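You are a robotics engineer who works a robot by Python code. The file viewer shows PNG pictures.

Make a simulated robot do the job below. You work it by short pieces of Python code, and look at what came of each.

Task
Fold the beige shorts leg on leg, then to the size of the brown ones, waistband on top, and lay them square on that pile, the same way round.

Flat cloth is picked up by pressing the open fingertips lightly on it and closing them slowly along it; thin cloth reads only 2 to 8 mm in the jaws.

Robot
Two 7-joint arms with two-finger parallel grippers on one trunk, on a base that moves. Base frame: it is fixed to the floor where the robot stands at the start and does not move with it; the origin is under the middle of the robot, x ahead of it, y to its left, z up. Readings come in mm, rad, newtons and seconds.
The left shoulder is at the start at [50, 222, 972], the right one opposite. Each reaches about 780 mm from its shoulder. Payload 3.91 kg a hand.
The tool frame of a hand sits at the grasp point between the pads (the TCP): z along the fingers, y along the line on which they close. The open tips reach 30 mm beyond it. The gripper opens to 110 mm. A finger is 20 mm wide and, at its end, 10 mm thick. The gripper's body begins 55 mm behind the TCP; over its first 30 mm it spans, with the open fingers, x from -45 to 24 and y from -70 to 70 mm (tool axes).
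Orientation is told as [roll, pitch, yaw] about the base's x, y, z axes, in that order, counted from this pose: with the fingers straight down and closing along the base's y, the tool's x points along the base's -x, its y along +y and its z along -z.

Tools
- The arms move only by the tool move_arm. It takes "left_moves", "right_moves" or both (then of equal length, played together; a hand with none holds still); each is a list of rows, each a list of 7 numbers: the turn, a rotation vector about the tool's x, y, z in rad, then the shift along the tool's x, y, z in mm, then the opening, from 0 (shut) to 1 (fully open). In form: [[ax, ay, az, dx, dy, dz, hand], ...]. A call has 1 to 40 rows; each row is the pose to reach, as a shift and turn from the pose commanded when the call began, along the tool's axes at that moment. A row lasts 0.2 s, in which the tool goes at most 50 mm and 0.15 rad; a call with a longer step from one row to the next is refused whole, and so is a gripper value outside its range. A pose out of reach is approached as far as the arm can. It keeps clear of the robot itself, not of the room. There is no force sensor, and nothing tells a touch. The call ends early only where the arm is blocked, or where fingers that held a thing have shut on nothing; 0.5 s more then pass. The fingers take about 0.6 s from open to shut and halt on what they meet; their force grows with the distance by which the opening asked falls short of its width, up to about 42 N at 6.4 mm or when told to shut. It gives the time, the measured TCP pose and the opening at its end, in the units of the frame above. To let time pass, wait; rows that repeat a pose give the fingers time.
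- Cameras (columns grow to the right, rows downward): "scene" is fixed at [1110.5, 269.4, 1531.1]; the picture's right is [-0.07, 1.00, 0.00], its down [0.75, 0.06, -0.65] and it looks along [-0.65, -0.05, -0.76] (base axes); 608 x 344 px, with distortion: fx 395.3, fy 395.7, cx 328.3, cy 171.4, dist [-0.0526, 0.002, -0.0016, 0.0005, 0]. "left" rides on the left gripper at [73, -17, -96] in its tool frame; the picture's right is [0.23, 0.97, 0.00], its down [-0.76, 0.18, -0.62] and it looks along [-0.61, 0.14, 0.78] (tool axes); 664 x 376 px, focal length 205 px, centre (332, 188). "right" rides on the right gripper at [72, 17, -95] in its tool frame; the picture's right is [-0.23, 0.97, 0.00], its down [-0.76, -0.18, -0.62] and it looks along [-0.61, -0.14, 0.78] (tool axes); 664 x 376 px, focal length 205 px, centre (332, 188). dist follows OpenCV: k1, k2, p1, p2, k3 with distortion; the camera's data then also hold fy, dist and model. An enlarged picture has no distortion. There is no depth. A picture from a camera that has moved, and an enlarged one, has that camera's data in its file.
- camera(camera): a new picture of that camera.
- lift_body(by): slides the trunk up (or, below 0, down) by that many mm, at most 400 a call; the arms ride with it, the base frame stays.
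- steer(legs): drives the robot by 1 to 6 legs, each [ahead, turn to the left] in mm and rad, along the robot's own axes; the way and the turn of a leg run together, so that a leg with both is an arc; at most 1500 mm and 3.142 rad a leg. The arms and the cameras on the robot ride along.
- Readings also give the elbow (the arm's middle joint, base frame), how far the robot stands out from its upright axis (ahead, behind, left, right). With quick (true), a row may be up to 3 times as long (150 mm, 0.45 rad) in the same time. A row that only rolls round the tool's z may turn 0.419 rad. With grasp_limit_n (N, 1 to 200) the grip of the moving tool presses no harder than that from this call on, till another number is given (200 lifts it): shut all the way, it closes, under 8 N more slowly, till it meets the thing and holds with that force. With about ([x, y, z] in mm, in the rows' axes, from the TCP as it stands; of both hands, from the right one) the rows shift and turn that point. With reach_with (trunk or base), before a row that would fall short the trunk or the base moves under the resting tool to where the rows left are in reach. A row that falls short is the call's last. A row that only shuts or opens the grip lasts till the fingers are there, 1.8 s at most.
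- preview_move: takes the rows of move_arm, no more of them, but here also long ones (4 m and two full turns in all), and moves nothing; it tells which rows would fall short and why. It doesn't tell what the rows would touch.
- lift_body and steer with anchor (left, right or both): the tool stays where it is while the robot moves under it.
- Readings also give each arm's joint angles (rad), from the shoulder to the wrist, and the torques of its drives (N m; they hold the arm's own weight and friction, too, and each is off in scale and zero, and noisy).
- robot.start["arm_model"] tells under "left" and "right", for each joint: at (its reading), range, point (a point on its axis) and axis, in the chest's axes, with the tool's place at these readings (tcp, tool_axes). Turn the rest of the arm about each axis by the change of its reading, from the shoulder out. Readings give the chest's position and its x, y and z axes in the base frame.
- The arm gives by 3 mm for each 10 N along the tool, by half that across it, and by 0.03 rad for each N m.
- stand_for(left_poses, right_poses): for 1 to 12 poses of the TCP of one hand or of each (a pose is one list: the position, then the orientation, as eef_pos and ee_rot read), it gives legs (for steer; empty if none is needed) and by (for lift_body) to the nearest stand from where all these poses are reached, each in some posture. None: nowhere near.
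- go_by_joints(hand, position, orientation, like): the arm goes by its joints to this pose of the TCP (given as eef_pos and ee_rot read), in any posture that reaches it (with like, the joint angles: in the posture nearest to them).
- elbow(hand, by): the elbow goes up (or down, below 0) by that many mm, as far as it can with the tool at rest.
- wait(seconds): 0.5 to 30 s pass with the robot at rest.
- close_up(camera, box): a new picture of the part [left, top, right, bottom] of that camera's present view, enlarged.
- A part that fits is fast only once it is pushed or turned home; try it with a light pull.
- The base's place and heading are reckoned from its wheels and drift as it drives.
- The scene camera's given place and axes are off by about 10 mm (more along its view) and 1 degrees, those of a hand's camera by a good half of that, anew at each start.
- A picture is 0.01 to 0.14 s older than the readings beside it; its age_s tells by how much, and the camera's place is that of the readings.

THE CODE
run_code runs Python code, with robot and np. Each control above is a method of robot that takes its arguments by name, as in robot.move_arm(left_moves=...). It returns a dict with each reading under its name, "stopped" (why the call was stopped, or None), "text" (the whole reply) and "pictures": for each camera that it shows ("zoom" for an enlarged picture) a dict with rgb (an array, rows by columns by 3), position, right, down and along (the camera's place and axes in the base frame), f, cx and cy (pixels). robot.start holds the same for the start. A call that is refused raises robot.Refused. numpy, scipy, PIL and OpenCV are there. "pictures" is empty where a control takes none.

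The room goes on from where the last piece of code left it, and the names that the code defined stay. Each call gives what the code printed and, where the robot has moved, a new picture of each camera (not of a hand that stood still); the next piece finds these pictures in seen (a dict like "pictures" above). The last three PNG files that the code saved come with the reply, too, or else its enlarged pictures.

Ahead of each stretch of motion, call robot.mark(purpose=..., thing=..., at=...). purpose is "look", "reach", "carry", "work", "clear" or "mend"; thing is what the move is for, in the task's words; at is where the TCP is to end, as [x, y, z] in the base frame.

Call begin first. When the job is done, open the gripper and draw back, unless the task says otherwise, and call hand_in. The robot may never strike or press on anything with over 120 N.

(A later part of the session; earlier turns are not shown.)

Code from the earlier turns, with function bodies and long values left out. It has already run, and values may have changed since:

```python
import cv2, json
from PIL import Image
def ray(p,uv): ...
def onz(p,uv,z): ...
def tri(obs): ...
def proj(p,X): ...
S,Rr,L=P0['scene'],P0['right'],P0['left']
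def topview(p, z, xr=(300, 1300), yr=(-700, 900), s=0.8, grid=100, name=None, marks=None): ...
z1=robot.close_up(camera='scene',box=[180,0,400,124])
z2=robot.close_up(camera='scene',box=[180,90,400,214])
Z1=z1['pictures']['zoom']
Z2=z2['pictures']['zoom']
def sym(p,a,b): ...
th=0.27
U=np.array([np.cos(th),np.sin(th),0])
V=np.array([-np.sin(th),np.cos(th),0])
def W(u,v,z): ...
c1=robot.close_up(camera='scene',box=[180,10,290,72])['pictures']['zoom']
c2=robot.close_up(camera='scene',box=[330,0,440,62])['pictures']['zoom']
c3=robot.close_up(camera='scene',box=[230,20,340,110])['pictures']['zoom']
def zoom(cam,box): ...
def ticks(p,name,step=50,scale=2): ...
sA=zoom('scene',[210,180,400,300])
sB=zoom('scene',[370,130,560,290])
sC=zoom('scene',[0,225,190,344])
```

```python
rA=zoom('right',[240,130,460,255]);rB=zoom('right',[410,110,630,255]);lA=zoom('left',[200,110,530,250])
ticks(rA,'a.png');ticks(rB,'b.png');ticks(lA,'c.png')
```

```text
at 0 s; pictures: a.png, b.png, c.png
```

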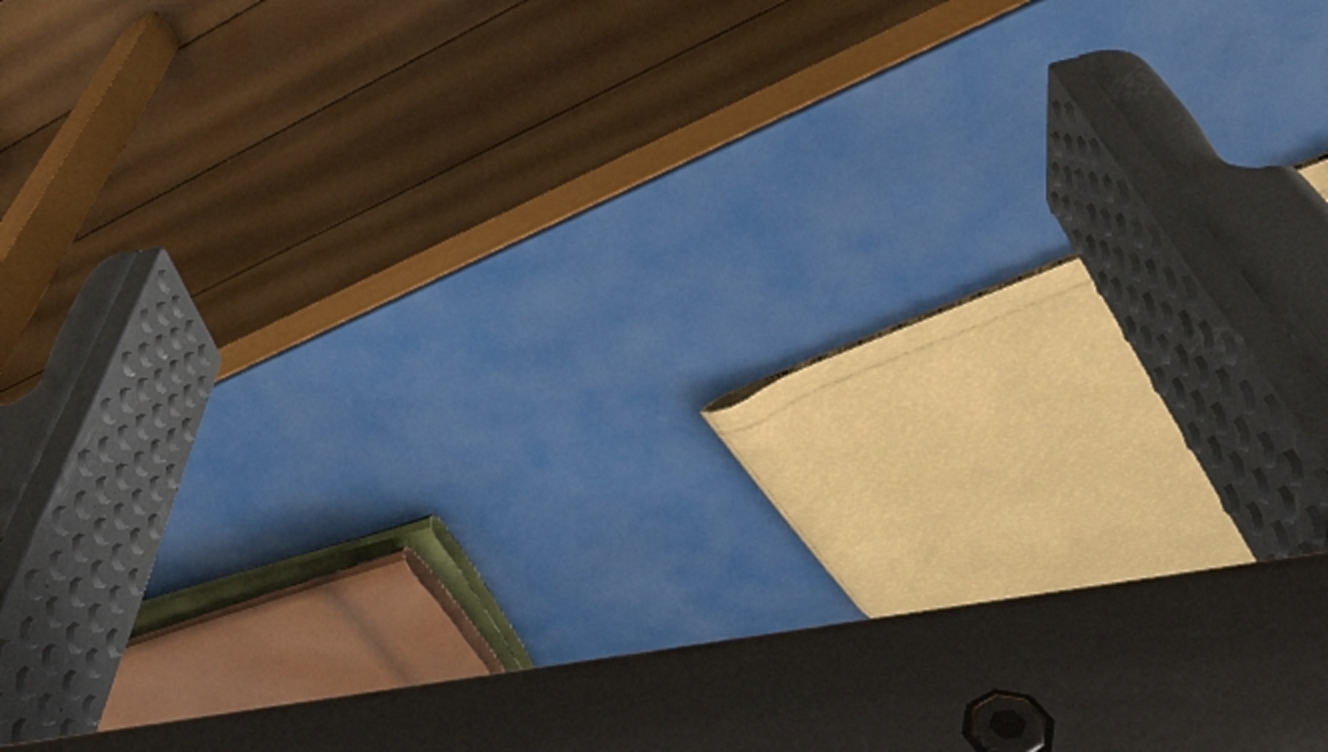

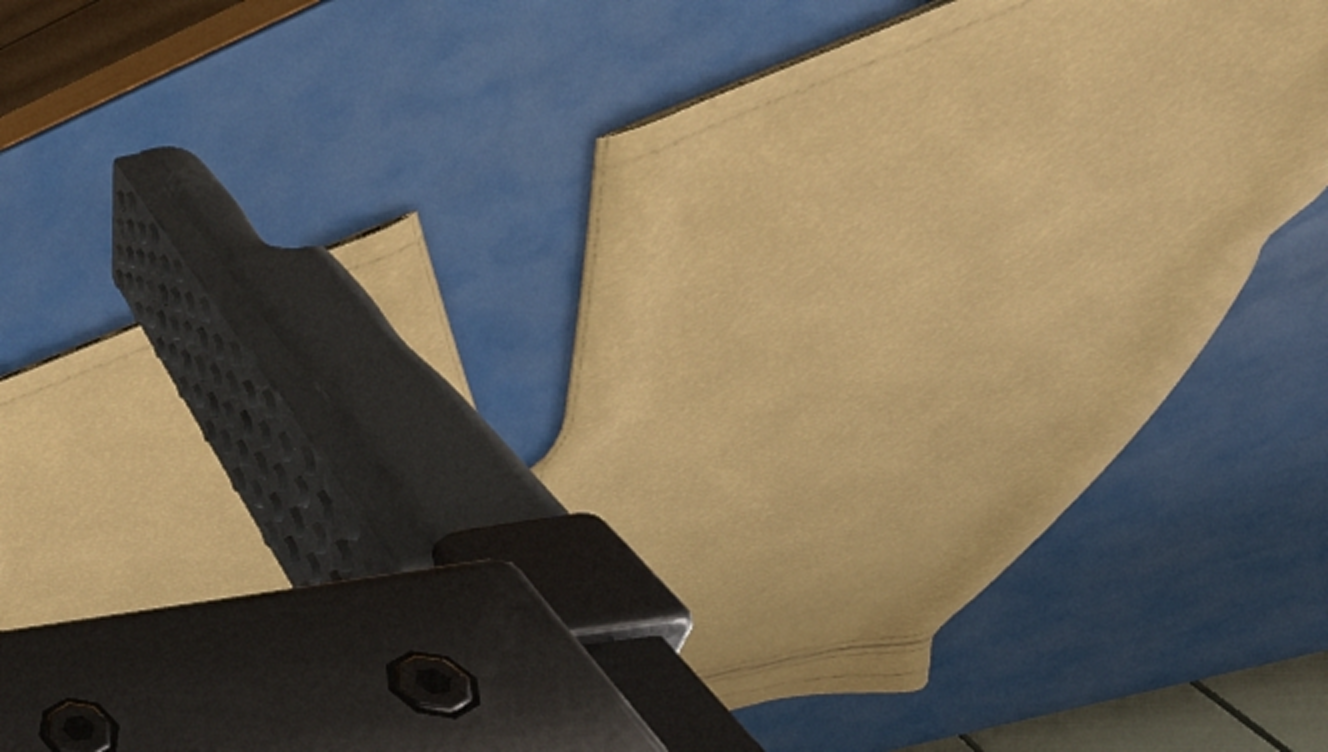

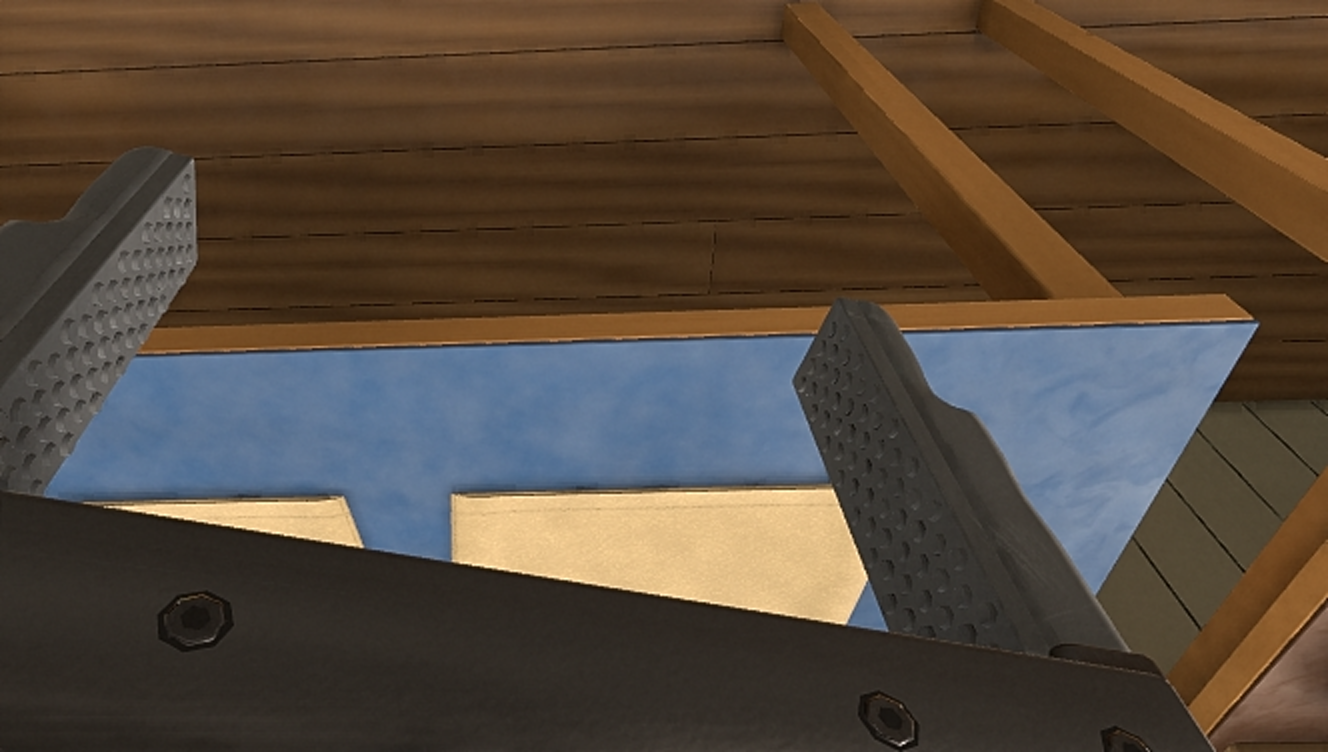

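```python
from scipy.spatial.transform import Rotation as Rot
from scipy.optimize import least_squares
R0=np.diag([-1.,1,-1])
def Rrpy(rpy): return Rot.from_euler('xyz',rpy).as_matrix()@R0
def rpyR(R): return Rot.from_matrix(R@R0.T).as_euler('xyz')
CAL={'scene':np.zeros(6),'left':np.zeros(6),'right':np.zeros(6)}
def cal(p,cam,c=None):
    c=CAL[cam] if c is None else c
    M=np.stack([p['right'],p['down'],p['along']],1)
    u_,s_,vt=np.linalg.svd(M);M=u_@vt
    q=dict(p);q['position']=np.array(p['position'])+M@c[:3]
    M2=M@Rot.from_rotvec(c[3:]).as_matrix()
    q['right'],q['down'],q['along']=M2.T
    return q
def h(a,b): return ((a+.5)/2-.5,(b+.5)/2-.5)
OBS=[] # (cam,pic,name,uv)
def add(cam,p,d,two=True):
    for k,uv in d.items(): OBS.append((cam,p,k,h(*uv) if two else uv))
add('scene',sA,dict(hemRO=(157,319),hemRI=(878,206),hemLI=(1042,177),crotch=(1100,631)))
add('scene',sB,dict(hemRI=(119,367),hemLI=(241,345),hemLO=(727,259),tc=(877,91),notchL=(852,573)))
add('scene',sC,dict(bWn=(905,100),gWn=(950,117),bFn=(180,168)))
add('right',rA,dict(hemRO=(701,412),gWn=(434,517),bWn=(407,548)))
add('right',rB,dict(hemRI=(416,213),hemLI=(597,139),notchL=(1264,244)))
add('left',lA,dict(hemRI=(343,497),hemLI=(451,494),tc=(1258,322)))
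add('left',L,dict(bFn=(13,435)))
EDGE=[('scene',sA,h(0,130)),('scene',sA,h(830,0)),('scene',sC,h(0,60)),('scene',sC,h(370,2)),('right',rA,h(222,381)),('right',rA,h(1030,2)),('right',rB,h(0,151)),('left',lA,h(140,356)),('left',lA,h(1258,322)),('scene',sB,h(877,91))]
st=robot.start
TR=(np.array(st['right_eef_pos']),Rrpy(st['right_ee_rot']));TL=(np.array(st['left_eef_pos']),Rrpy(st['left_ee_rot']))
FING=[('right',rA,TR,(1,-1),h(163,249)),('right',rA,TR,(-1,-1),h(219,353)),('right',rA,TR,(1,1),h(1049,63)),('right',rA,TR,(-1,1),h(1046,200)),
('left',lA,TL,(1,-1),h(194,159)),('left',lA,TL,(-1,-1),h(197,258)),('left',lA,TL,(1,1),h(838,298)),('left',lA,TL,(-1,1),h(793,381)),
('scene',c1,TR,(-1,-1),(163,273)),('scene',c1,TR,(1,-1),(177,246)),('scene',c1,TR,(-1,1),(447,284)),('scene',c2,TL,(-1,-1),(154,265)),('scene',c2,TL,(-1,1),(419,275))]
def bundle(verbose=True):
    names=sorted({o[2] for o in OBS})
    X0=[]
    for n in names:
        ob=[(o[1],o[3]) for o in OBS if o[2]==n]
        X0.append(onz(ob[0][0],ob[0][1],800))
    x0=np.r_[np.zeros(18),795,549,0.27,8,30,55,np.ravel(X0)]
    def res(x,parts=False):
        C={'scene':x[0:6],'left':x[6:12],'right':x[12:18]};zt,ue,t,w,tz,hy=x[18:24];Xs=dict(zip(names,x[24:].reshape(-1,3)))
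        r=[]
        for cam,p,n,uv in OBS:
            q=cal(p,cam,C[cam]);d=np.linalg.norm(Xs[n]-q['position'])
            r+=list((proj(q,Xs[n])-uv)/q['f']*d/1.2)
        for cam,p,uv in EDGE:
            X=onz(cal(p,cam,C[cam]),uv,zt);r.append((X[0]*np.cos(t)+X[1]*np.sin(t)-ue)/1.0)
        for cam,p,T,(a,b),uv in FING:
            q=cal(p,cam,C[cam]);X=T[0]+T[1]@[a*w,b*hy,tz];d=np.linalg.norm(X-q['position'])
            r+=list((proj(q,X)-uv)/q['f']*d/(1.2 if cam=='scene' else 0.4))
        for n in names:
            if n=='tc': r.append((Xs[n][2]-zt)/0.2)
            elif n.startswith('hem') or n in('crotch','notchL'): r.append((Xs[n][2]-zt-6)/2.)
        r+=list(x[0:3]/[8,8,15])+list(x[3:6]/0.017)+list(x[6:9]/5)+list(x[9:12]/0.01)+list(x[12:15]/5)+list(x[15:18]/0.01)+[(w-9)/2,(tz-30)/0.7,(hy-55)/0.7]
        return np.array(r)
    s=least_squares(res,x0,x_scale=np.r_[[1,1,1,.002,.002,.002]*3,1,1,.002,1,1,1,np.ones(len(x0)-24)])
    cov=np.linalg.inv(s.jac.T@s.jac);sd=np.sqrt(np.diag(cov))
    x=s.x
    if verbose:
        print('rms',np.sqrt(np.mean(s.fun**2)),'max',abs(s.fun).max())
        print(x[:18].reshape(3,6));print(x[18:24],sd[18:24])
    return x,dict(zip(names,x[24:].reshape(-1,3))),s
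x,PT,s=bundle()
CAL.update(scene=x[0:6],left=x[6:12],right=x[12:18]);ZT,UE,th=x[18:21]
U=np.array([np.cos(th),np.sin(th),0]);V=np.array([-np.sin(th),np.cos(th),0])
def T_(X): X=np.asarray(X);return np.stack([X@U,X@V,X[...,2]],-1)
for n,X in PT.items(): print(n,X.round(1),T_(X).round(1))
print('waistL',T_(onz(cal(rB,'right'),h(927,686),ZT+8)))
print('bWf',T_(onz(cal(sC,'scene'),h(788,611),PT['bWn'][2])))
print(s.fun.round(1))
```

```text
rms 0.5410402718461113 max 2.7097335472237623
[[ -4.101   4.453 -12.272   0.013  -0.006   0.   ]
 [  4.853   1.962  -0.966  -0.004  -0.014  -0.008]
 [ -6.667  -4.737 -13.549  -0.004  -0.001   0.002]]
[799.439 544.112   0.275   9.348  30.185  55.896] [1.511 1.34  0.002 0.155 0.687 0.35 ]
bFn [ 770.4 -400.9  827.1] [ 632.8 -594.9  827.1]
bWn [ 718.3 -141.4  821.9] [ 653.  -331.   821.9]
crotch [775.9 358.4 805.4] [844.1 134.5 805.4]
gWn [ 716.2 -129.1  807.1] [ 654.3 -318.6  807.1]
hemLI [583.6 340.8 803.1] [654.1 169.7 803.1]
hemLO [505.8 612.5 805.4] [653.  452.3 805.4]
hemRI [602.8 275.5 803.1] [654.9 101.6 803.1]
hemRO [678.6   4.1 806.9] [ 654.3 -180.1  806.9]
notchL [700.1 632.6 806.6] [845.5 418.9 806.6]
tc [358.8 734.1 799.4] [544.5 609.2 799.4]
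waistL [1155.488  338.727  807.439]
bWf [ 845.361 -350.261  821.871]
[-0.4  0.3 -0.2 -0.   0.  -0.1  0.  -0.  -0.3 -0.2 -0.1 -0.1 -0.  -0.  -0.1  0.1 -0.   0.2  0.6  0.2  0.7  0.2  0.   0.   0.3 -0.6 -0.7  0.4 -0.6
  0.4  0.4 -0.1  0.3 -0.  -0.  -0.2 -0.1  0.6 -0.5  0.4  0.1  0.  -0.   0.  -0.2 -0.7  0.3  0.1  0.4 -0.4 -0.5  0.4  0.4  0.2 -0.1 -0.7  0.2  0.8
 -0.3  0.5  0.1 -0.8  0.2 -0.4  0.1  0.4 -0.2  0.4  0.3 -0.4 -0.  -0.4 -0.3 -0.1 -0.5 -0.6  0.4  0.3  0.  -0.3  0.  -1.2  0.  -1.2  0.8  0.6  0.
 -0.5  0.6 -0.8  0.8 -0.4  0.   1.   0.4 -0.2 -0.4 -1.4 -0.8 -1.3 -0.9 -2.7 -0.4 -0.1  0.2  0.2  0.3  1.3]
at 0 s; pictures: none, as the robot has not moved
```

```python
C3=cal(c3,'scene');CZ2=cal(Z2,'scene');CZ1=cal(Z1,'scene')
print('plate front corners',sym(C3,(418,236),(170,226)))
print('plate rear',sym(C3,(412,103),(178,110)))
print('plate side',sym(C3,(456,168),(146,160)))
print('hip disc top outer',sym(C3,(470,171),(139,158)))
print('vent',sym(C3,(326,278),(265,275)),sym(C3,(323,271),(266,270)))
print('display',sym(C3,(269,46),(172,44)))
print('chest ring front',sym(C3,(388,90),(82,80)))
print('knee',sym(CZ2,(361,240),(187,232)))
print('shin',sym(CZ2,(367,143),(194,133)), sym(CZ1,(372,309),(198,300)))
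def ony(p,uv,y):
    o,d=ray(p,uv);return o+d*(y-o[1])/d[1]
def onx(p,uv,x):
    o,d=ray(p,uv);return o+d*(x-o[0])/d[0]
for uv in [(258,195),(258,165),(300,238)]:
    print(uv,ony(C3,uv,0),onx(C3,uv,50),onx(C3,uv,100))
CL=cal(L,'left');CR=cal(Rr,'right')
for uv in [(790,178),(806,175),(890,178),(905,171),(330,197),(344,208),(240,201),(255,213)]:
    print('leg',uv,T_(onz(CL,h(*uv),0)).round(0))
print('right end',T_(onz(CR,h(360,472),ZT)), 'side table corner',T_(onz(CR,h(305,503),ZT)))
print('far edge',T_(onz(CR,h(1088,518),ZT)),T_(onz(CR,h(1327,462),ZT)))
for z in(750,800,850): print(z,T_(onz(CR,h(305,503),z)),T_(onz(CR,h(45,627),z)))
for uv in [(525,267),(470,300),(290,410)]: print('leg',T_(onz(CR,h(*uv),0)))
```

```text
plate front corners [-61.705 119.963 686.73 ]
plate rear [-122.937  110.713  782.75 ]
plate side [-123.003  151.475  720.857]
hip disc top outer [-138.793  163.797  710.11 ]
vent [-48.532  30.001 643.086] [-47.124  27.882 651.283]
display [112.766  36.231 973.945]
chest ring front [ 88.515 119.458 927.498]
knee [171.99  119.3   428.463]
shin [ 66.258 119.333 511.203] [-11.544 120.105 591.814]
(258, 195) [ 58.128   0.    807.773] [ 50.     -2.033 802.199] [100.     10.474 836.488]
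(258, 165) [ 44.899   0.    828.335] [ 50.      1.26  831.693] [100.     13.614 864.606]
(300, 238) [-87.437   0.    660.289] [ 50.     30.241 759.954] [100.     41.243 796.213]
leg (790, 178) [575. 545.   0.]
leg (806, 175) [570. 586.   0.]
leg (890, 178) [586. 806.   0.]
leg (905, 171) [571. 840.   0.]
leg (330, 197) [ 571. -701.    0.]
leg (344, 208) [ 601. -678.    0.]
leg (240, 201) [ 571. -957.    0.]
leg (255, 213) [ 604. -937.    0.]
right end [ 536.196 -732.155  799.439] side table corner [ 544.955 -887.1    799.439]
far edge [1243.717  278.279  799.439] [1240.711  587.738  799.439]
750 [ 573.201 -986.818  750.   ] [  581.533 -2189.239   750.   ]
800 [ 544.634 -885.969  800.   ] [  552.056 -1957.044   800.   ]
850 [ 516.068 -785.121  850.   ] [  522.58  -1724.848   850.   ]
leg [ 570.509 -699.801    0.   ]
leg [ 571.535 -934.194    0.   ]
leg [  582.477 -1936.693     0.   ]
at 0 s; pictures: none, as the robot has not moved
```

```python
AM=robot.start['arm_model']
def _rot(a,t):
    K=np.array([[0,-a[2],a[1]],[a[2],0,-a[0]],[-a[1],a[0],0]]);return np.eye(3)+np.sin(t)*K+(1-np.cos(t))*K@K
for s_ in AM:
    m=AM[s_];m['A']=np.array(m['axis'],float);m['A']/=np.linalg.norm(m['A'],axis=1)[:,None];m['P']=np.array(m['point'],float);m['q0']=np.array(m['at']);m['lim']=np.array(m['range'])
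    m['R0']=Rot.from_matrix(np.array(m['tool_axes']).T).as_matrix()
def fk(side,q):
    m=AM[side];R=np.eye(3);t=np.zeros(3);pts=[];axs=[]
    for i in range(7):
        pts.append(R@m['P'][i]+t);axs.append(R@m['A'][i])
        Ri=_rot(m['A'][i],q[i]-m['q0'][i]);t=R@(m['P'][i]-Ri@m['P'][i])+t;R=R@Ri
    return R@np.array(m['tcp'])+t,R@m['R0'],np.array(pts),np.array(axs)
def ik(side,p,R,q,elb=None,we=0.02,wq=3.):
    m=AM[side];q0=np.clip(q,m['lim'][:,0]+.031,m['lim'][:,1]-.031)
    def res(x):
        pp,RR,pts,_=fk(side,x)
        r=list(pp-p)+list(300*Rot.from_matrix(RR@R.T).as_rotvec())+list(wq*(x-q0))
        if elb is not None: r+=list(we*(pts[3]-elb))
        return np.array(r)
    s=least_squares(res,q0,bounds=(m['lim'][:,0]+.03,m['lim'][:,1]-.03),max_nfev=60)
    return s.x,np.linalg.norm(s.fun[:3]),np.linalg.norm(s.fun[3:6])/300
def Rx(a):return _rot([1,0,0],a)
def Ry(a):return _rot([0,1,0],a)
def Rz(a):return _rot([0,0,1],a)
D=np.pi/180
def ori(yaw=0,fwd=0,roll=0): # table frame: yaw about z, then fingers tilted to +u by fwd, then rolled about u (fingers to +v)
    return Rx(roll*D)@Ry(-fwd*D)@Rz(yaw*D)@R0
def toChest(stand,p,R):
    u0,v0,hd,zc=stand;M=Rz(-hd*D);return M@(np.array(p,float)-[u0,v0,zc]),M@R
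def segd(a,b,c,d):
    t=np.linspace(0,1,14)[:,None];A=a+(b-a)*t;B=c+(d-c)*t
    return np.linalg.norm(A[:,None]-B[None],axis=2).min()
def caps(side,q):
    p,R,pts,_=fk(side,q);sg=-1 if side=='left' else 1
    return dict(sh=(pts[1],pts[1],62),up=(pts[1],pts[3],48),fo=(pts[3],pts[5],45),wr=(pts[5],p+R@[0,0,-100],45),
      body=(p+R@[0,-50,-75],p+R@[0,50,-75],28),cam=(p+R@[73,17*sg,-96],p+R@[50,17*sg,-110],28),fi=(p+R@[0,0,-55],p+R@[0,0,25],18))
CH=(np.array([50,-150,0.]),np.array([50,150,0.]),66)
def clear(ql,qr):
    a=caps('left',ql);b=caps('right',qr);out=[]
    for i,x in a.items():
        for j,y in b.items(): out.append((segd(x[0],x[1],y[0],y[1])-x[2]-y[2],'L'+i,'R'+j))
    for n,c in(('L',a),('R',b)):
        for i in('fo','wr','body','cam','fi'): out.append((segd(c[i][0],c[i][1],CH[0],CH[1])-c[i][2]-CH[2],n+i,'chest'))
    o=min(out);return (round(o[0]),)+o[1:]
CV=136
def foldA(s,sn=None):
    sn=s if sn is None else sn
    def arc(r,s,hz): a=np.pi*s;return CV+r*np.cos(a),ZT+30+hz*np.sin(a)+12*s
    vn,zn=arc(295,sn,215);vf,zf=arc(180,s,135)
    return (np.array([698,vn,zn]),ori(0,0,25*sn)),(np.array([1108,vf,zf]),ori(0,26,30*s))
def simA(s1,s2,sw=0.4):
    ql=AM['left']['q0'].copy();qr=AM['right']['q0'].copy()
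    seq=[(s1,s) for s in np.linspace(0,sw,4)]+[(tuple(np.array(s1)+(np.array(s2)-s1)*k),sw) for k in(.33,.66,1)]+[(s2,s) for s in np.linspace(sw,1,7)[1:]]
    for n,(stand,s) in enumerate(seq):
        (pl,Rl),(pr,Rr_)=foldA(s)
        a=toChest(stand,pl,Rl);b=toChest(stand,pr,Rr_)
        for it in range(4 if n==0 else 1):
            ql,e1,r1=ik('left',*a,ql,elb=np.array([150,600,200]));qr,e2,r2=ik('right',*b,qr,elb=np.array([200,-700,100]))
        print(f'{stand[2]:.0f} {s:.2f} errs {e1:.0f} {e2:.0f}',ql.round(1),qr.round(1),clear(ql,qr),fk('right',qr)[2][3].round())
simA((435,60,42,972),(435,60,0,972))
for hd in (0,20,40,60):
  for u in (1090,1130):
    r=robot.stand_for(right_poses=[list(W(u,315,830))+[0,0,th+hd*D]],left_poses=[list(W(698,430,830))+[0,0,th]])
    if r['legs']:
        a,b,c=r['legs'][0][1],r['legs'][1][0],r['legs'][2][1] if len(r['legs'])>2 else 0
        print(hd,u,T_([b*np.cos(a),b*np.sin(a),0]).round(),round((a+c-th)/D),r['by'])
    else: print(hd,u,r['text'])
```

```text
42 0.00 errs 26 0 [-1.1  2.5  1.2  1.8  1.9 -1.3  0.4] [ 1.7  0.3 -1.9  0.7 -1.7  1.3 -2. ] (213, 'Rfo', 'chest') [ 336. -298.   37.]
42 0.13 errs 32 0 [-1.1  2.5  1.5  1.8  1.9 -1.6  0.5] [ 1.8  0.4 -1.8  0.9 -1.7  1.4 -1.9] (200, 'Lcam', 'chest') [ 322. -328.   63.]
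42 0.27 errs 68 0 [-1.   2.5  1.6  1.9  2.  -1.6  0.6] [ 1.9  0.6 -1.7  1.1 -1.7  1.4 -1.9] (158, 'Lcam', 'chest') [ 292. -377.   81.]
42 0.40 errs 123 0 [-0.7  2.5  1.6  2.   2.3 -1.5  0.7] [ 2.   0.8 -1.7  1.3 -1.7  1.5 -1.9] (112, 'Lcam', 'chest') [ 245. -431.   84.]
28 0.40 errs 75 0 [-0.8  2.5  1.6  2.   2.3 -1.7  0.9] [ 1.9  0.4 -1.7  0.9 -1.6  1.4 -2.1] (122, 'Lcam', 'chest') [ 315. -323.   92.]
14 0.40 errs 26 4 [-0.7  2.5  1.6  2.   2.3 -1.8  1.1] [ 1.9 -0.2 -1.6  0.2 -1.5  1.3 -2.4] (128, 'Lcam', 'chest') [ 327. -146.   80.]
0 0.40 errs 0 45 [-0.6  2.4  1.5  2.   2.4 -1.9  1.3] [ 1.8 -0.4 -1.6  0.3 -1.5  1.2 -2.4] (117, 'Lcam', 'chest') [310. -96.  73.]
0 0.50 errs 45 23 [-0.7  2.5  1.6  2.   2.4 -1.8  1.4] [ 1.9 -0.4 -1.5  0.1 -1.5  1.3 -2.6] (105, 'Lbody', 'Rup') [ 311. -101.   78.]
0 0.60 errs 114 4 [-0.7  2.5  1.6  2.1  2.4 -1.7  1.5] [ 1.8 -0.2 -1.5  0.2 -1.4  1.3 -2.6] (97, 'Lcam', 'chest') [ 324. -133.   78.]
0 0.70 errs 175 0 [-0.7  2.5  1.6  2.1  2.4 -1.5  1.5] [ 1.8  0.1 -1.6  0.6 -1.4  1.2 -2.5] (78, 'Lcam', 'chest') [ 339. -222.   73.]
0 0.80 errs 226 0 [-0.9  2.5  1.6  2.2  2.3 -1.4  1.6] [ 1.8  0.2 -1.6  0.8 -1.3  1.1 -2.5] (61, 'Lcam', 'chest') [ 337. -274.   62.]
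0 0.90 errs 262 0 [-1.1  2.5  1.6  2.3  2.1 -1.4  1.6] [ 1.7  0.3 -1.7  0.9 -1.3  1.  -2.5] (55, 'Lcam', 'chest') [ 333. -305.   45.]
0 1.00 errs 281 0 [-1.1  2.5  1.5  2.3  2.  -1.3  1.7] [ 1.7  0.4 -1.7  0.9 -1.2  0.9 -2.6] (55, 'Lcam', 'chest') [ 331. -318.   26.]
0 1090 [391. 279.   0.] 44 -100.0
0 1130 [422. 115.   0.] 74 -100.0
20 1090 [391. 279.   0.] 44 -100.0
20 1130 [422. 115.   0.] 74 -100.0
40 1090 [391. 279.   0.] 44 -100.0
40 1130 [422. 115.   0.] 74 -100.0
60 1090 [391. 279.   0.] 44 -100.0
60 1130 [422. 115.   0.] 74 -100.0
at 0 s; pictures: scene
```

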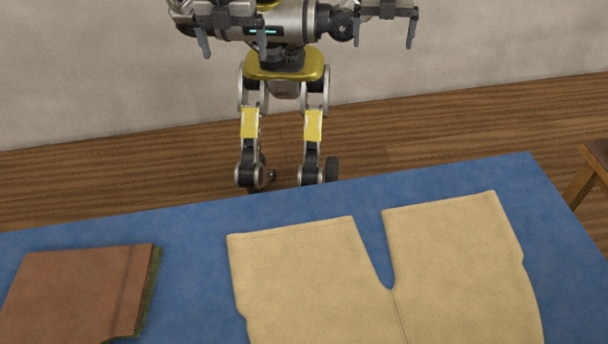

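```python
rng=np.random.default_rng(0)
(pl,Rl),(pr,Rr_)=foldA(0)
a=toChest((435,60,42,972),pl,Rl)
sols=[]
for k in range(25):
    lim=AM['left']['lim'];q=rng.uniform(lim[:,0],lim[:,1])
    for it in range(5): q,e,r=ik('left',*a,q,elb=np.array([300,500,150]),wq=1)
    if e<2 and r<.02: sols.append(q);print(q.round(2),fk('left',q)[2][3].round())
```

```text
[ 1.97  0.49 -1.93  1.71 -1.24  1.37 -2.76] [303. 346.  99.]
[ 1.97  0.49 -1.93  1.71 -1.24  1.37 -2.76] [303. 346.  99.]
[ 1.97  0.49 -1.93  1.71  1.9  -1.37  0.38] [303. 346.  99.]
[ 1.97  0.49 -1.93  1.71  1.9  -1.37  0.38] [303. 346.  99.]
[ 1.97  0.49 -1.93  1.71  1.9  -1.37  0.38] [303. 346.  99.]
[ 1.97  0.49 -1.93  1.71  1.9  -1.37  0.38] [303. 346.  99.]
[ 1.97  0.49 -1.93  1.71  1.9  -1.37  0.38] [303. 346.  99.]
[ 1.97  0.49 -1.93  1.71 -1.24  1.37 -2.76] [303. 346.  99.]
at 0 s; pictures: none, as the robot has not moved
```

```python
def foldA(s,sn=None):
    sn=s if sn is None else sn
    def arc(r,s,hz): a=np.pi*s;return CV+r*np.cos(a),ZT+30+hz*np.sin(a)+12*s
    vn,zn=arc(295,sn,200);vf,zf=arc(180,s,130)
    return (np.array([698,vn,zn]),ori(0,0,20*sn)),(np.array([1108,vf,zf]),ori(0,26+10*s,25*s))
def simA(s1,s2,sw=0.5,el=(300,400,100),er=(200,-600,50)):
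    ql=np.array([1.97,0.49,-1.93,1.71,1.9,-1.37,0.38]);qr=AM['right']['q0'].copy()
    seq=[(s1,s) for s in np.linspace(0,sw,4)]+[(tuple(np.array(s1)+(np.array(s2)-s1)*k),sw) for k in(.33,.66,1)]+[(s2,s) for s in np.linspace(sw,1,7)[1:]]
    for n,(stand,s) in enumerate(seq):
        (pl,Rl),(pr,Rr_)=foldA(s,s if s<0.6 else 0.6+(s-0.6)*0.5)
        a=toChest(stand,pl,Rl);b=toChest(stand,pr,Rr_)
        for it in range(4 if n==0 else 2):
            ql,e1,r1=ik('left',*a,ql,elb=np.array(el),wq=1);qr,e2,r2=ik('right',*b,qr,elb=np.array(er),wq=1)
        print(f'{stand[2]:.0f} {s:.2f} errs {e1:.0f} {e2:.0f}',ql.round(1),qr.round(1),clear(ql,qr),fk('right',qr)[2][3].round(),fk('left',ql)[2][3].round(),pl.round())
simA((435,60,42,972),(435,60,0,972),0.55)
```

```text
42 0.00 errs 0 0 [ 1.9  0.5 -1.9  1.7  1.9 -1.4  0.4] [ 1.7  0.3 -1.7  0.7 -1.9  1.4 -2. ] (214, 'Rfo', 'chest') [ 337. -300.   24.] [305. 350.  87.] [698. 431. 829.]
42 0.18 errs 0 0 [ 2.   0.4 -1.5  1.7  1.9 -1.8  0.6] [ 1.8  0.5 -1.6  1.  -1.9  1.5 -1.9] (205, 'Lcam', 'chest') [ 315. -347.   56.] [309. 323. 108.] [698. 383. 941.]
42 0.37 errs 0 0 [ 2.1  0.1 -1.3  1.6  2.  -1.9  0.9] [ 1.9  0.8 -1.6  1.3 -1.9  1.5 -1.9] (151, 'Lcam', 'chest') [ 263. -420.   68.] [306. 229. 152.] [ 698.  256. 1017.]
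42 0.55 errs 0 0 [ 2.3 -0.4 -1.3  1.3  2.1 -1.9  1.1] [ 1.9  1.1 -1.5  1.6 -1.9  1.5 -1.9] (82, 'Lcam', 'chest') [ 185. -484.   47.] [245.  96. 187.] [ 698.   90. 1034.]
28 0.55 errs 0 0 [ 2.2 -0.2 -1.3  1.4  2.1 -2.   1.3] [ 1.9  0.7 -1.6  1.3 -1.8  1.4 -2. ] (97, 'Lcam', 'chest') [ 273. -407.   73.] [277. 146. 178.] [ 698.   90. 1034.]
14 0.55 errs 0 0 [ 2.2  0.  -1.3  1.6  2.2 -2.   1.5] [ 1.9  0.3 -1.6  1.  -1.7  1.3 -2.1] (108, 'Lcam', 'chest') [ 327. -293.   83.] [291. 206. 175.] [ 698.   90. 1034.]
0 0.55 errs 0 4 [ 2.2  0.2 -1.3  1.8  2.3 -2.   1.7] [ 1.8 -0.3 -1.5  0.2 -1.6  1.2 -2.6] (31, 'Lbody', 'Rup') [ 316. -111.   76.] [287. 272. 174.] [ 698.   90. 1034.]
0 0.62 errs 0 0 [ 2.2  0.  -1.3  1.6  2.2 -2.   1.8] [ 1.8 -0.  -1.6  0.6 -1.5  1.2 -2.4] (45, 'Lbody', 'Rup') [ 336. -193.   78.] [294. 213. 171.] [ 698.   34. 1024.]
0 0.70 errs 0 0 [ 2.1 -0.1 -1.3  1.5  2.2 -2.   1.8] [ 1.8  0.1 -1.6  0.8 -1.6  1.1 -2.3] (50, 'Lbody', 'Rup') [ 339. -244.   72.] [295. 179. 165.] [ 698.    2. 1015.]
0 0.78 errs 0 0 [ 2.1 -0.2 -1.3  1.4  2.2 -2.   1.7] [ 1.8  0.3 -1.6  1.  -1.6  1.  -2.3] (45, 'Lbody', 'Rup') [ 336. -282.   61.] [291. 149. 160.] [ 698.  -28. 1004.]
0 0.85 errs 0 0 [ 2.1 -0.3 -1.4  1.3  2.1 -2.   1.7] [ 1.7  0.4 -1.6  1.1 -1.6  1.  -2.3] (34, 'Lbody', 'Rup') [ 331. -309.   49.] [285. 121. 153.] [698. -56. 990.]
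0 0.93 errs 0 0 [ 2.1 -0.4 -1.4  1.2  2.1 -1.9  1.7] [ 1.7  0.4 -1.7  1.1 -1.6  0.9 -2.3] (20, 'Lbody', 'Rup') [ 327. -326.   36.] [275.  96. 149.] [698. -81. 974.]
0 1.00 errs 16 0 [ 2.2 -0.4 -1.6  1.3  2.2 -1.8  1.6] [ 1.7  0.5 -1.7  1.1 -1.6  0.8 -2.3] (18, 'Lbody', 'Rup') [ 325. -335.   22.] [262.  96. 167.] [ 698. -103.  957.]
at 0 s; pictures: none, as the robot has not moved
```

```python
def foldA(s,sn=None):
    sn=s if sn is None else sn
    def arc(r,s,hz): a=np.pi*s;return CV+r*np.cos(a),ZT+30+hz*np.sin(a)+12*s
    vn,zn=arc(298,sn,200);vf,zf=arc(183,s,130)
    return (np.array([698,vn,zn]),ori(0,0,0)),(np.array([1108,vf,zf]),ori(0,36+12*np.sin(np.pi*s),15*s))
def simA(s1,s2,sw=0.5,el=(300,300,100),er=(200,-500,200),lag=1):
    ql=np.array([1.97,0.49,-1.93,1.71,1.9,-1.37,0.38]);qr=AM['right']['q0'].copy()
    seq=[(s1,s) for s in np.linspace(0,sw,4)]+[(tuple(np.array(s1)+(np.array(s2)-s1)*k),sw) for k in(.33,.66,1)]+[(s2,s) for s in np.linspace(sw,1,7)[1:]]
    for n,(stand,s) in enumerate(seq):
        (pl,Rl),(pr,Rr_)=foldA(s,s if s<0.6 else 0.6+(s-0.6)*lag)
        a=toChest(stand,pl,Rl);b=toChest(stand,pr,Rr_)
        for it in range(4 if n==0 else 2):
            ql,e1,r1=ik('left',*a,ql,elb=np.array(el),wq=1);qr,e2,r2=ik('right',*b,qr,elb=np.array(er),wq=1)
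        print(f'{stand[2]:.0f} {s:.2f} errs {e1:.0f} {e2:.0f}',ql.round(1),qr.round(1),clear(ql,qr),fk('right',qr)[2][3].round(),fk('left',ql)[2][3].round(),pl.round())
simA((430,20,45,1070),(430,20,-3,1070),0.55)
print()
simA((430,20,45,1120),(430,20,-3,1120),0.55)
```

```text
45 0.00 errs 0 0 [ 2.   0.3 -2.3  1.5  2.1 -1.   0.2] [ 1.6  0.2 -2.2  0.6 -1.6  1.  -1.7] (205, 'Rfo', 'chest') [ 346. -262.   -1.] [323. 293.  97.] [698. 434. 829.]
45 0.18 errs 0 0 [ 2.   0.4 -1.9  1.6  2.  -1.4  0.3] [ 1.8  0.4 -2.3  1.1 -1.8  1.1 -1.5] (210, 'Lwr', 'Rfo') [ 325. -318.   63.] [310. 318. 111.] [698. 386. 941.]
45 0.37 errs 0 0 [ 2.   0.2 -1.5  1.7  2.  -1.6  0.7] [ 2.1  0.6 -2.4  1.5 -2.   1.1 -1.3] (153, 'Lcam', 'chest') [ 271. -386.  114.] [323. 264. 112.] [ 698.  257. 1017.]
45 0.55 errs 0 0 [ 2.  -0.2 -1.4  1.6  2.  -1.6  1.1] [ 2.3  1.  -2.5  1.8 -2.1  1.1 -1.3] (44, 'Lcam', 'chest') [ 188. -461.  113.] [305. 140. 132.] [ 698.   89. 1034.]
29 0.55 errs 0 0 [ 2.   0.  -1.4  1.8  2.  -1.6  1.3] [ 2.1  0.6 -2.3  1.5 -2.   1.  -1.4] (64, 'Lcam', 'chest') [ 285. -365.  115.] [320. 213. 126.] [ 698.   89. 1034.]
13 0.55 errs 0 0 [ 2.   0.3 -1.4  2.   2.  -1.7  1.5] [ 1.9  0.2 -2.1  1.1 -1.9  0.9 -1.6] (69, 'Lcam', 'chest') [ 334. -250.   85.] [319. 288. 111.] [ 698.   89. 1034.]
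-3 0.55 errs 0 1 [ 1.9  0.5 -1.2  2.2  2.1 -1.8  1.8] [ 1.7 -0.4 -2.   0.5 -1.7  0.9 -2.1] (59, 'Lbody', 'Rfo') [319. -97.  33.] [302. 360.  81.] [ 698.   89. 1034.]
-3 0.62 errs 0 0 [ 1.9  0.3 -1.4  2.1  2.  -1.7  1.9] [ 1.8 -0.2 -2.1  0.8 -1.7  0.8 -1.9] (53, 'Lbody', 'Rup') [ 334. -148.   55.] [317. 298. 108.] [ 698.   22. 1022.]
-3 0.70 errs 0 0 [ 2.   0.1 -1.5  1.9  2.  -1.6  1.9] [ 1.8 -0.1 -2.1  0.9 -1.7  0.7 -1.9] (32, 'Lbody', 'Rup') [ 340. -186.   60.] [324. 239. 116.] [ 698.  -39. 1000.]
-3 0.78 errs 0 0 [ 2.  -0.1 -1.6  1.8  1.9 -1.5  1.9] [ 1.8  0.  -2.1  1.  -1.7  0.7 -1.9] (22, 'Lbody', 'Rup') [ 343. -212.   57.] [325. 187. 110.] [698. -91. 969.]
-3 0.85 errs 0 0 [ 1.9 -0.2 -1.7  1.7  1.9 -1.4  1.9] [ 1.8  0.1 -2.1  1.  -1.6  0.6 -2. ] (-1, 'Lwr', 'Rup') [ 344. -229.   49.] [323. 146.  94.] [ 698. -130.  930.]
-3 0.93 errs 0 0 [ 1.8 -0.3 -1.8  1.6  1.8 -1.3  1.8] [ 1.7  0.1 -2.2  1.  -1.5  0.6 -2.1] (-18, 'Lfo', 'Rup') [ 346. -235.   36.] [320. 118.  73.] [ 698. -154.  887.]
-3 1.00 errs 0 0 [ 1.8 -0.3 -1.8  1.5  1.8 -1.2  1.8] [ 1.7  0.1 -2.2  0.9 -1.4  0.6 -2.2] (-12, 'Lfo', 'Rup') [ 348. -231.   18.] [319. 104.  51.] [ 698. -162.  841.]

45 0.00 errs 0 0 [ 1.9  0.2 -2.4  1.5  2.1 -0.9  0.2] [ 1.5  0.1 -2.3  0.5 -1.6  1.  -1.8] (201, 'Rfo', 'chest') [ 345. -243.  -40.] [333. 276.  76.] [698. 434. 829.]
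45 0.18 errs 0 0 [ 2.   0.3 -2.1  1.7  2.  -1.2  0.3] [ 1.7  0.4 -2.3  1.  -1.9  1.  -1.4] (210, 'Lwr', 'Rfo') [ 332. -311.   36.] [315. 306. 108.] [698. 386. 941.]
45 0.37 errs 0 0 [ 1.9  0.2 -1.7  1.8  1.9 -1.5  0.7] [ 2.   0.6 -2.4  1.5 -2.1  1.  -1.2] (150, 'Lcam', 'chest') [ 284. -382.   94.] [325. 264. 106.] [ 698.  257. 1017.]
45 0.55 errs 0 0 [ 2.  -0.2 -1.5  1.7  2.  -1.5  1.1] [ 2.2  1.  -2.5  1.8 -2.3  1.  -1.2] (31, 'Lcam', 'chest') [ 202. -461.   94.] [312. 139. 116.] [ 698.   89. 1034.]
29 0.55 errs 0 0 [ 2.   0.  -1.5  1.9  2.  -1.5  1.3] [ 2.   0.5 -2.3  1.5 -2.1  0.9 -1.3] (52, 'Lcam', 'chest') [ 296. -361.   95.] [325. 213. 115.] [ 698.   89. 1034.]
13 0.55 errs 0 0 [ 2.   0.3 -1.5  2.1  2.  -1.5  1.5] [ 1.8  0.1 -2.1  1.1 -2.   0.9 -1.5] (58, 'Lcam', 'chest') [ 341. -247.   61.] [319. 291. 108.] [ 698.   89. 1034.]
-3 0.55 errs 0 1 [ 1.9  0.6 -1.5  2.3  2.  -1.6  1.8] [ 1.6 -0.4 -2.   0.5 -1.8  0.8 -2. ] (48, 'Lcam', 'chest') [321. -97.   4.] [292. 370.  91.] [ 698.   89. 1034.]
-3 0.62 errs 0 0 [ 1.9  0.3 -1.6  2.2  1.9 -1.5  1.9] [ 1.7 -0.2 -2.1  0.7 -1.8  0.7 -1.9] (52, 'Lcam', 'chest') [ 337. -145.   29.] [317. 300. 107.] [ 698.   22. 1022.]
-3 0.70 errs 0 0 [ 1.9  0.1 -1.6  2.   1.9 -1.4  1.9] [ 1.7 -0.1 -2.1  0.9 -1.8  0.7 -1.8] (43, 'Lbody', 'Rup') [ 344. -182.   33.] [328. 235. 107.] [ 698.  -39. 1000.]
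-3 0.78 errs 0 0 [ 1.9 -0.1 -1.7  1.8  1.9 -1.4  1.9] [ 1.7  0.  -2.1  0.9 -1.8  0.6 -1.9] (21, 'Lwr', 'Rup') [ 346. -207.   30.] [330. 181.  95.] [698. -91. 969.]
-3 0.85 errs 0 0 [ 1.8 -0.2 -1.8  1.7  1.8 -1.3  1.9] [ 1.7  0.1 -2.2  0.9 -1.7  0.6 -1.9] (-5, 'Lfo', 'Rup') [ 348. -222.   20.] [326. 139.  75.] [ 698. -130.  930.]
-3 0.93 errs 0 0 [ 1.8 -0.3 -1.9  1.6  1.8 -1.2  1.9] [ 1.6  0.1 -2.2  0.9 -1.6  0.5 -2.1] (-12, 'Lfo', 'Rup') [ 348. -226.    5.] [322. 110.  51.] [ 698. -154.  887.]
-3 1.00 errs 0 0 [ 1.7 -0.4 -1.9  1.5  1.7 -1.2  1.9] [ 1.6  0.  -2.2  0.8 -1.4  0.5 -2.2] (0, 'Lfo', 'Rup') [ 348. -220.  -15.] [320.  97.  19.] [ 698. -162.  841.]
at 0 s; pictures: none, as the robot has not moved
```

```python
from scipy.spatial.transform import Slerp
ST=dict(robot.start)   # latest readings
FR=dict(th=th,o=np.zeros(3))  # table frame in (odometry) base frame
def t2b(p,R=None):
    M=Rz(FR['th']);q=M@np.asarray(p,float)+FR['o'];return q if R is None else (q,M@R)
def b2t(p,R=None):
    M=Rz(-FR['th']);q=M@(np.asarray(p,float)-FR['o']);return q if R is None else (q,M@R)
def meas(side,r=None):
    r=ST if r is None else r
    return np.array(r[side+'_eef_pos'],float),Rrpy(r[side+'_ee_rot'])
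CMD={s_:meas(s_) for s_ in('left','right')};GR={'left':1.,'right':1.}
def rows(side,poses,base=None):
    p0,R0_=CMD[side] if base is None else base
    return [[float(a) for a in np.r_[Rot.from_matrix(R0_.T@R).as_rotvec(),R0_.T@(p-p0),g]] for p,R,g in poses]
def ease(n): 
    t=np.arange(1,n+1)/n;return 0.5*t+0.5*(t*t*(3-2*t))
def line(a,b,n,ez=True):
    ts=ease(n) if ez else np.arange(1,n+1)/n
    rv=Rot.from_matrix(a[1].T@b[1]).as_rotvec()
    return [(a[0]+(b[0]-a[0])*t,a[1]@Rot.from_rotvec(rv*t).as_matrix(),a[2]+(b[2]-a[2])*t) for t in ts]
def rel2b(stand,p,R,r=None):
    # table pose as seen from a planned stand, put relative to where the robot is now
    r=ST if r is None else r
    a,B=toChest(stand,p,R);x,y,hd=r['robot x, y, heading'];M=Rz(hd)
    return M@a+np.array(r['chest position']),M@B
S1=(428,20,45,1052);S2=(428,20,0,1052)
hovL=(np.array([690,425,950.]),ori());hovR=(np.array([1000,230,1050.]),ori(5,34,0))
pl=[rel2b(S1,*hovL)+(0.4,)];pr=[rel2b(S1,*hovR)+(0.4,)]
for stand,s in [(S1,s) for s in (0,.18,.37,.55)]+[((428,20,hh,1052),.55) for hh in(30,15,0)]+[(S2,s) for s in(.62,.7,.78,.85,.93,1)]:
    a,b=foldA(s);pl.append(rel2b(stand,*a)+(0,));pr.append(rel2b(stand,*b)+(0,))
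r=robot.preview_move(left_moves=rows('left',pl),right_moves=rows('right',pr));print(r['text']);print(r.keys())
```

```text
left hand would fall short: row 1, 2, 3, 4, 5, 6, 7, 8, 9, 10, 11, 12, 13, 14 (row 1: joint 1, 2 at its end (1 is at the shoulder); short by 42.0 mm and 0.087 rad; another posture of the arm reaches the last pose; with reach_with the robot looks for a place from which the rows are in reach)
dict_keys(['stopped', 'text', 'left hand would fall short', 'pictures'])
at 0 s; pictures: scene
```

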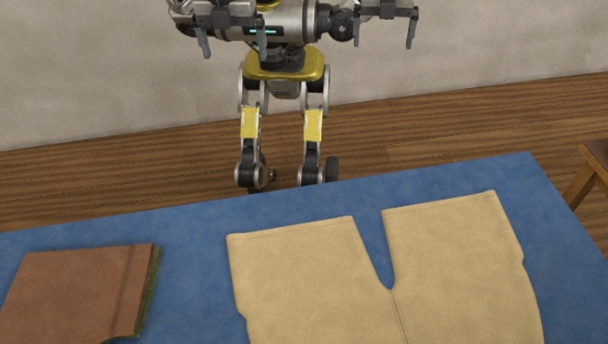

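```python
def upd(r,sync=()):
    global ST
    ST=r
    for s_ in sync: CMD[s_]=meas(s_,r)
    if r.get('stopped'): print('STOPPED',r['stopped'])
    return r
def status():
    for s_ in('left','right'):
        p,R=meas(s_);print(s_,'tab',b2t(p).round(1),'err',(p-CMD[s_][0]).round(1),'rot',round(float(np.linalg.norm(Rot.from_matrix(R@CMD[s_][1].T).as_rotvec())),3),'grip',ST[s_+'_grip_width'],'q',np.round(ST[s_+'_joint angles'],2),'elb',b2t(ST[s_+'_elbow']).round())
    x,y,hd=ST['robot x, y, heading'];print('base',b2t([x,y,0]).round(1),round((hd-FR['th'])/D,1),'chest z',ST['chest position'][2],'t',ST['clock'])
def move(left=None,right=None,preview=False,**kw):
    a={}
    if left: a['left_moves']=rows('left',left)
    if right: a['right_moves']=rows('right',right)
    if preview: return robot.preview_move(**a)['text']
    r=robot.move_arm(**a,**kw);upd(r)
    for s_,ps in(('left',left),('right',right)):
        if ps:
            CMD[s_]=(ps[-1][0].copy(),ps[-1][1].copy());GR[s_]=ps[-1][2]
            if np.linalg.norm(meas(s_)[0]-CMD[s_][0])>12: print(s_,'FAR FROM COMMAND');print(r['text'][:600]);CMD[s_]=meas(s_)
    return r
def cur(side): return CMD[side]+(GR[side],)
p,R=rel2b(S1,*hovL)
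robot.mark(purpose='reach',thing='beige shorts',at=[float(a) for a in p+[0,0,80]])
upd(robot.lift_body(by=80),('left','right'));status()
p,R=rel2b(S1,*hovL)
ql,e,_=ik('left',*toChest(S1,*hovL),np.array([2.,0.3,-2.0,1.6,2.0,-1.3,0.3]),elb=np.array([300,330,100]),wq=1);print(ql,e)
upd(robot.go_by_joints(hand='left',position=[float(a) for a in p],orientation=[float(a) for a in rpyR(R)],like=[float(a) for a in ql]),('left','right'))
tr=rel2b(S1,*hovR)+(1.0,)
robot.mark(purpose='reach',thing='beige shorts',at=[float(a) for a in tr[0]])
move(right=line(cur('right'),tr,11));status()
```

```text
left tab [ 363.7  234.8 1152.8] err [0. 0. 0.] rot 0.0 grip 110.0 q [ 0.2   2.39  0.3   1.83  2.5  -1.76  0.4 ] elb [ 138.  400. 1272.]
right tab [ 390.5 -100.9 1183.3] err [0. 0. 0.] rot 0.0 grip 110.0 q [ 2.62 -0.04 -2.17  1.02 -0.41  1.75 -2.31] elb [ 149. -242. 1303.]
base [-1.8  0.9  0. ] -15.6 chest z 1052.2 t 1.5
[ 1.991  0.454 -1.874  1.545  1.951 -1.479  0.23 ] 0.0020638280034826206
left tab [481.8 -29.7 949.9] err [-0.2 -0.2  0. ] rot 0.002 grip 110.0 q [ 2.01  0.45 -1.9   1.55  1.97 -1.46  0.22] elb [ 383.  240. 1163.]
right tab [ 462.9 -396.  1051.3] err [-0.5 -0.7  0.7] rot 0.005 grip 110.0 q [ 2.32  0.53 -2.19  1.49 -1.52  1.45 -1.66] elb [ 144. -414. 1225.]
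base [-1.8  0.9  0. ] -15.6 chest z 1052.2 t 9.0
at 9 s; pictures: scene, right, left
```

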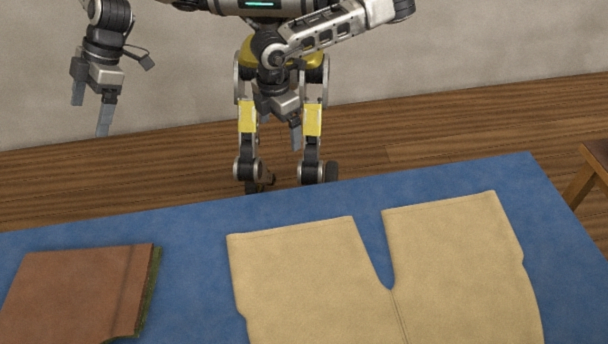

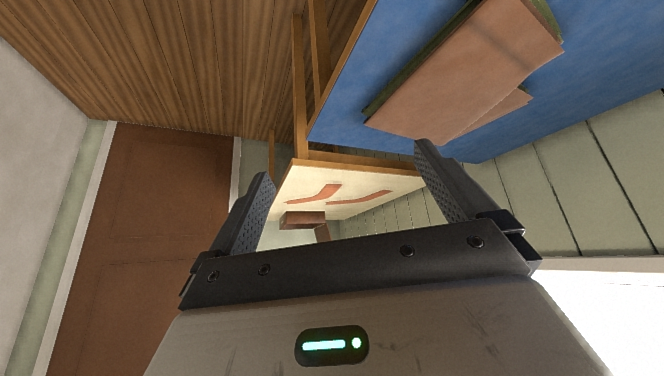

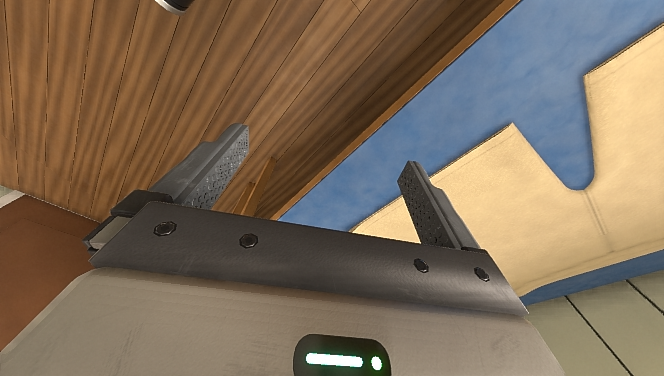

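```python
def tview(p,cam,z,ur=(500,1250),vr=(-750,650),s=0.9,grid=50,name=None,marks=None,polys=None,fr=None):
    q=cal(p,cam);fr=(FR0 if cam=='scene' else FR) if fr is None else fr
    M=Rz(-fr['th']);q['position']=M@(q['position']-fr['o'])
    for k in('right','down','along'): q[k]=M@q[k]
    im=topview(q,z,ur,vr,s,grid,None,marks)
    for pl_ in polys or []:
        pts=np.array([[(vr[1]-m[1])*s,(ur[1]-m[0])*s] for m in pl_]).astype(np.int32);cv2.polylines(im,[pts],True,(255,0,0),1)
    if name: Image.fromarray(im).save(name)
    return im
FR0=dict(th=th,o=np.zeros(3))
def pt(p,cam,uv,z,two=True):
    X=onz(cal(p,cam),h(*uv) if two else uv,z);fr=FR0 if cam=='scene' else FR
    return Rz(-fr['th'])@(X-fr['o'])
R1=seen['right'];L1=seen['left']
rC=zoom('right',[330,0,600,153]);ticks(rC,'a.png')
tview(rC,'right',823,(580,1020),(-700,-230),2,name='b.png')
lB=zoom('left',[440,100,664,320]);ticks(lB,'c.png')
```

```text
at 9 s; pictures: a.png, b.png, c.png
```

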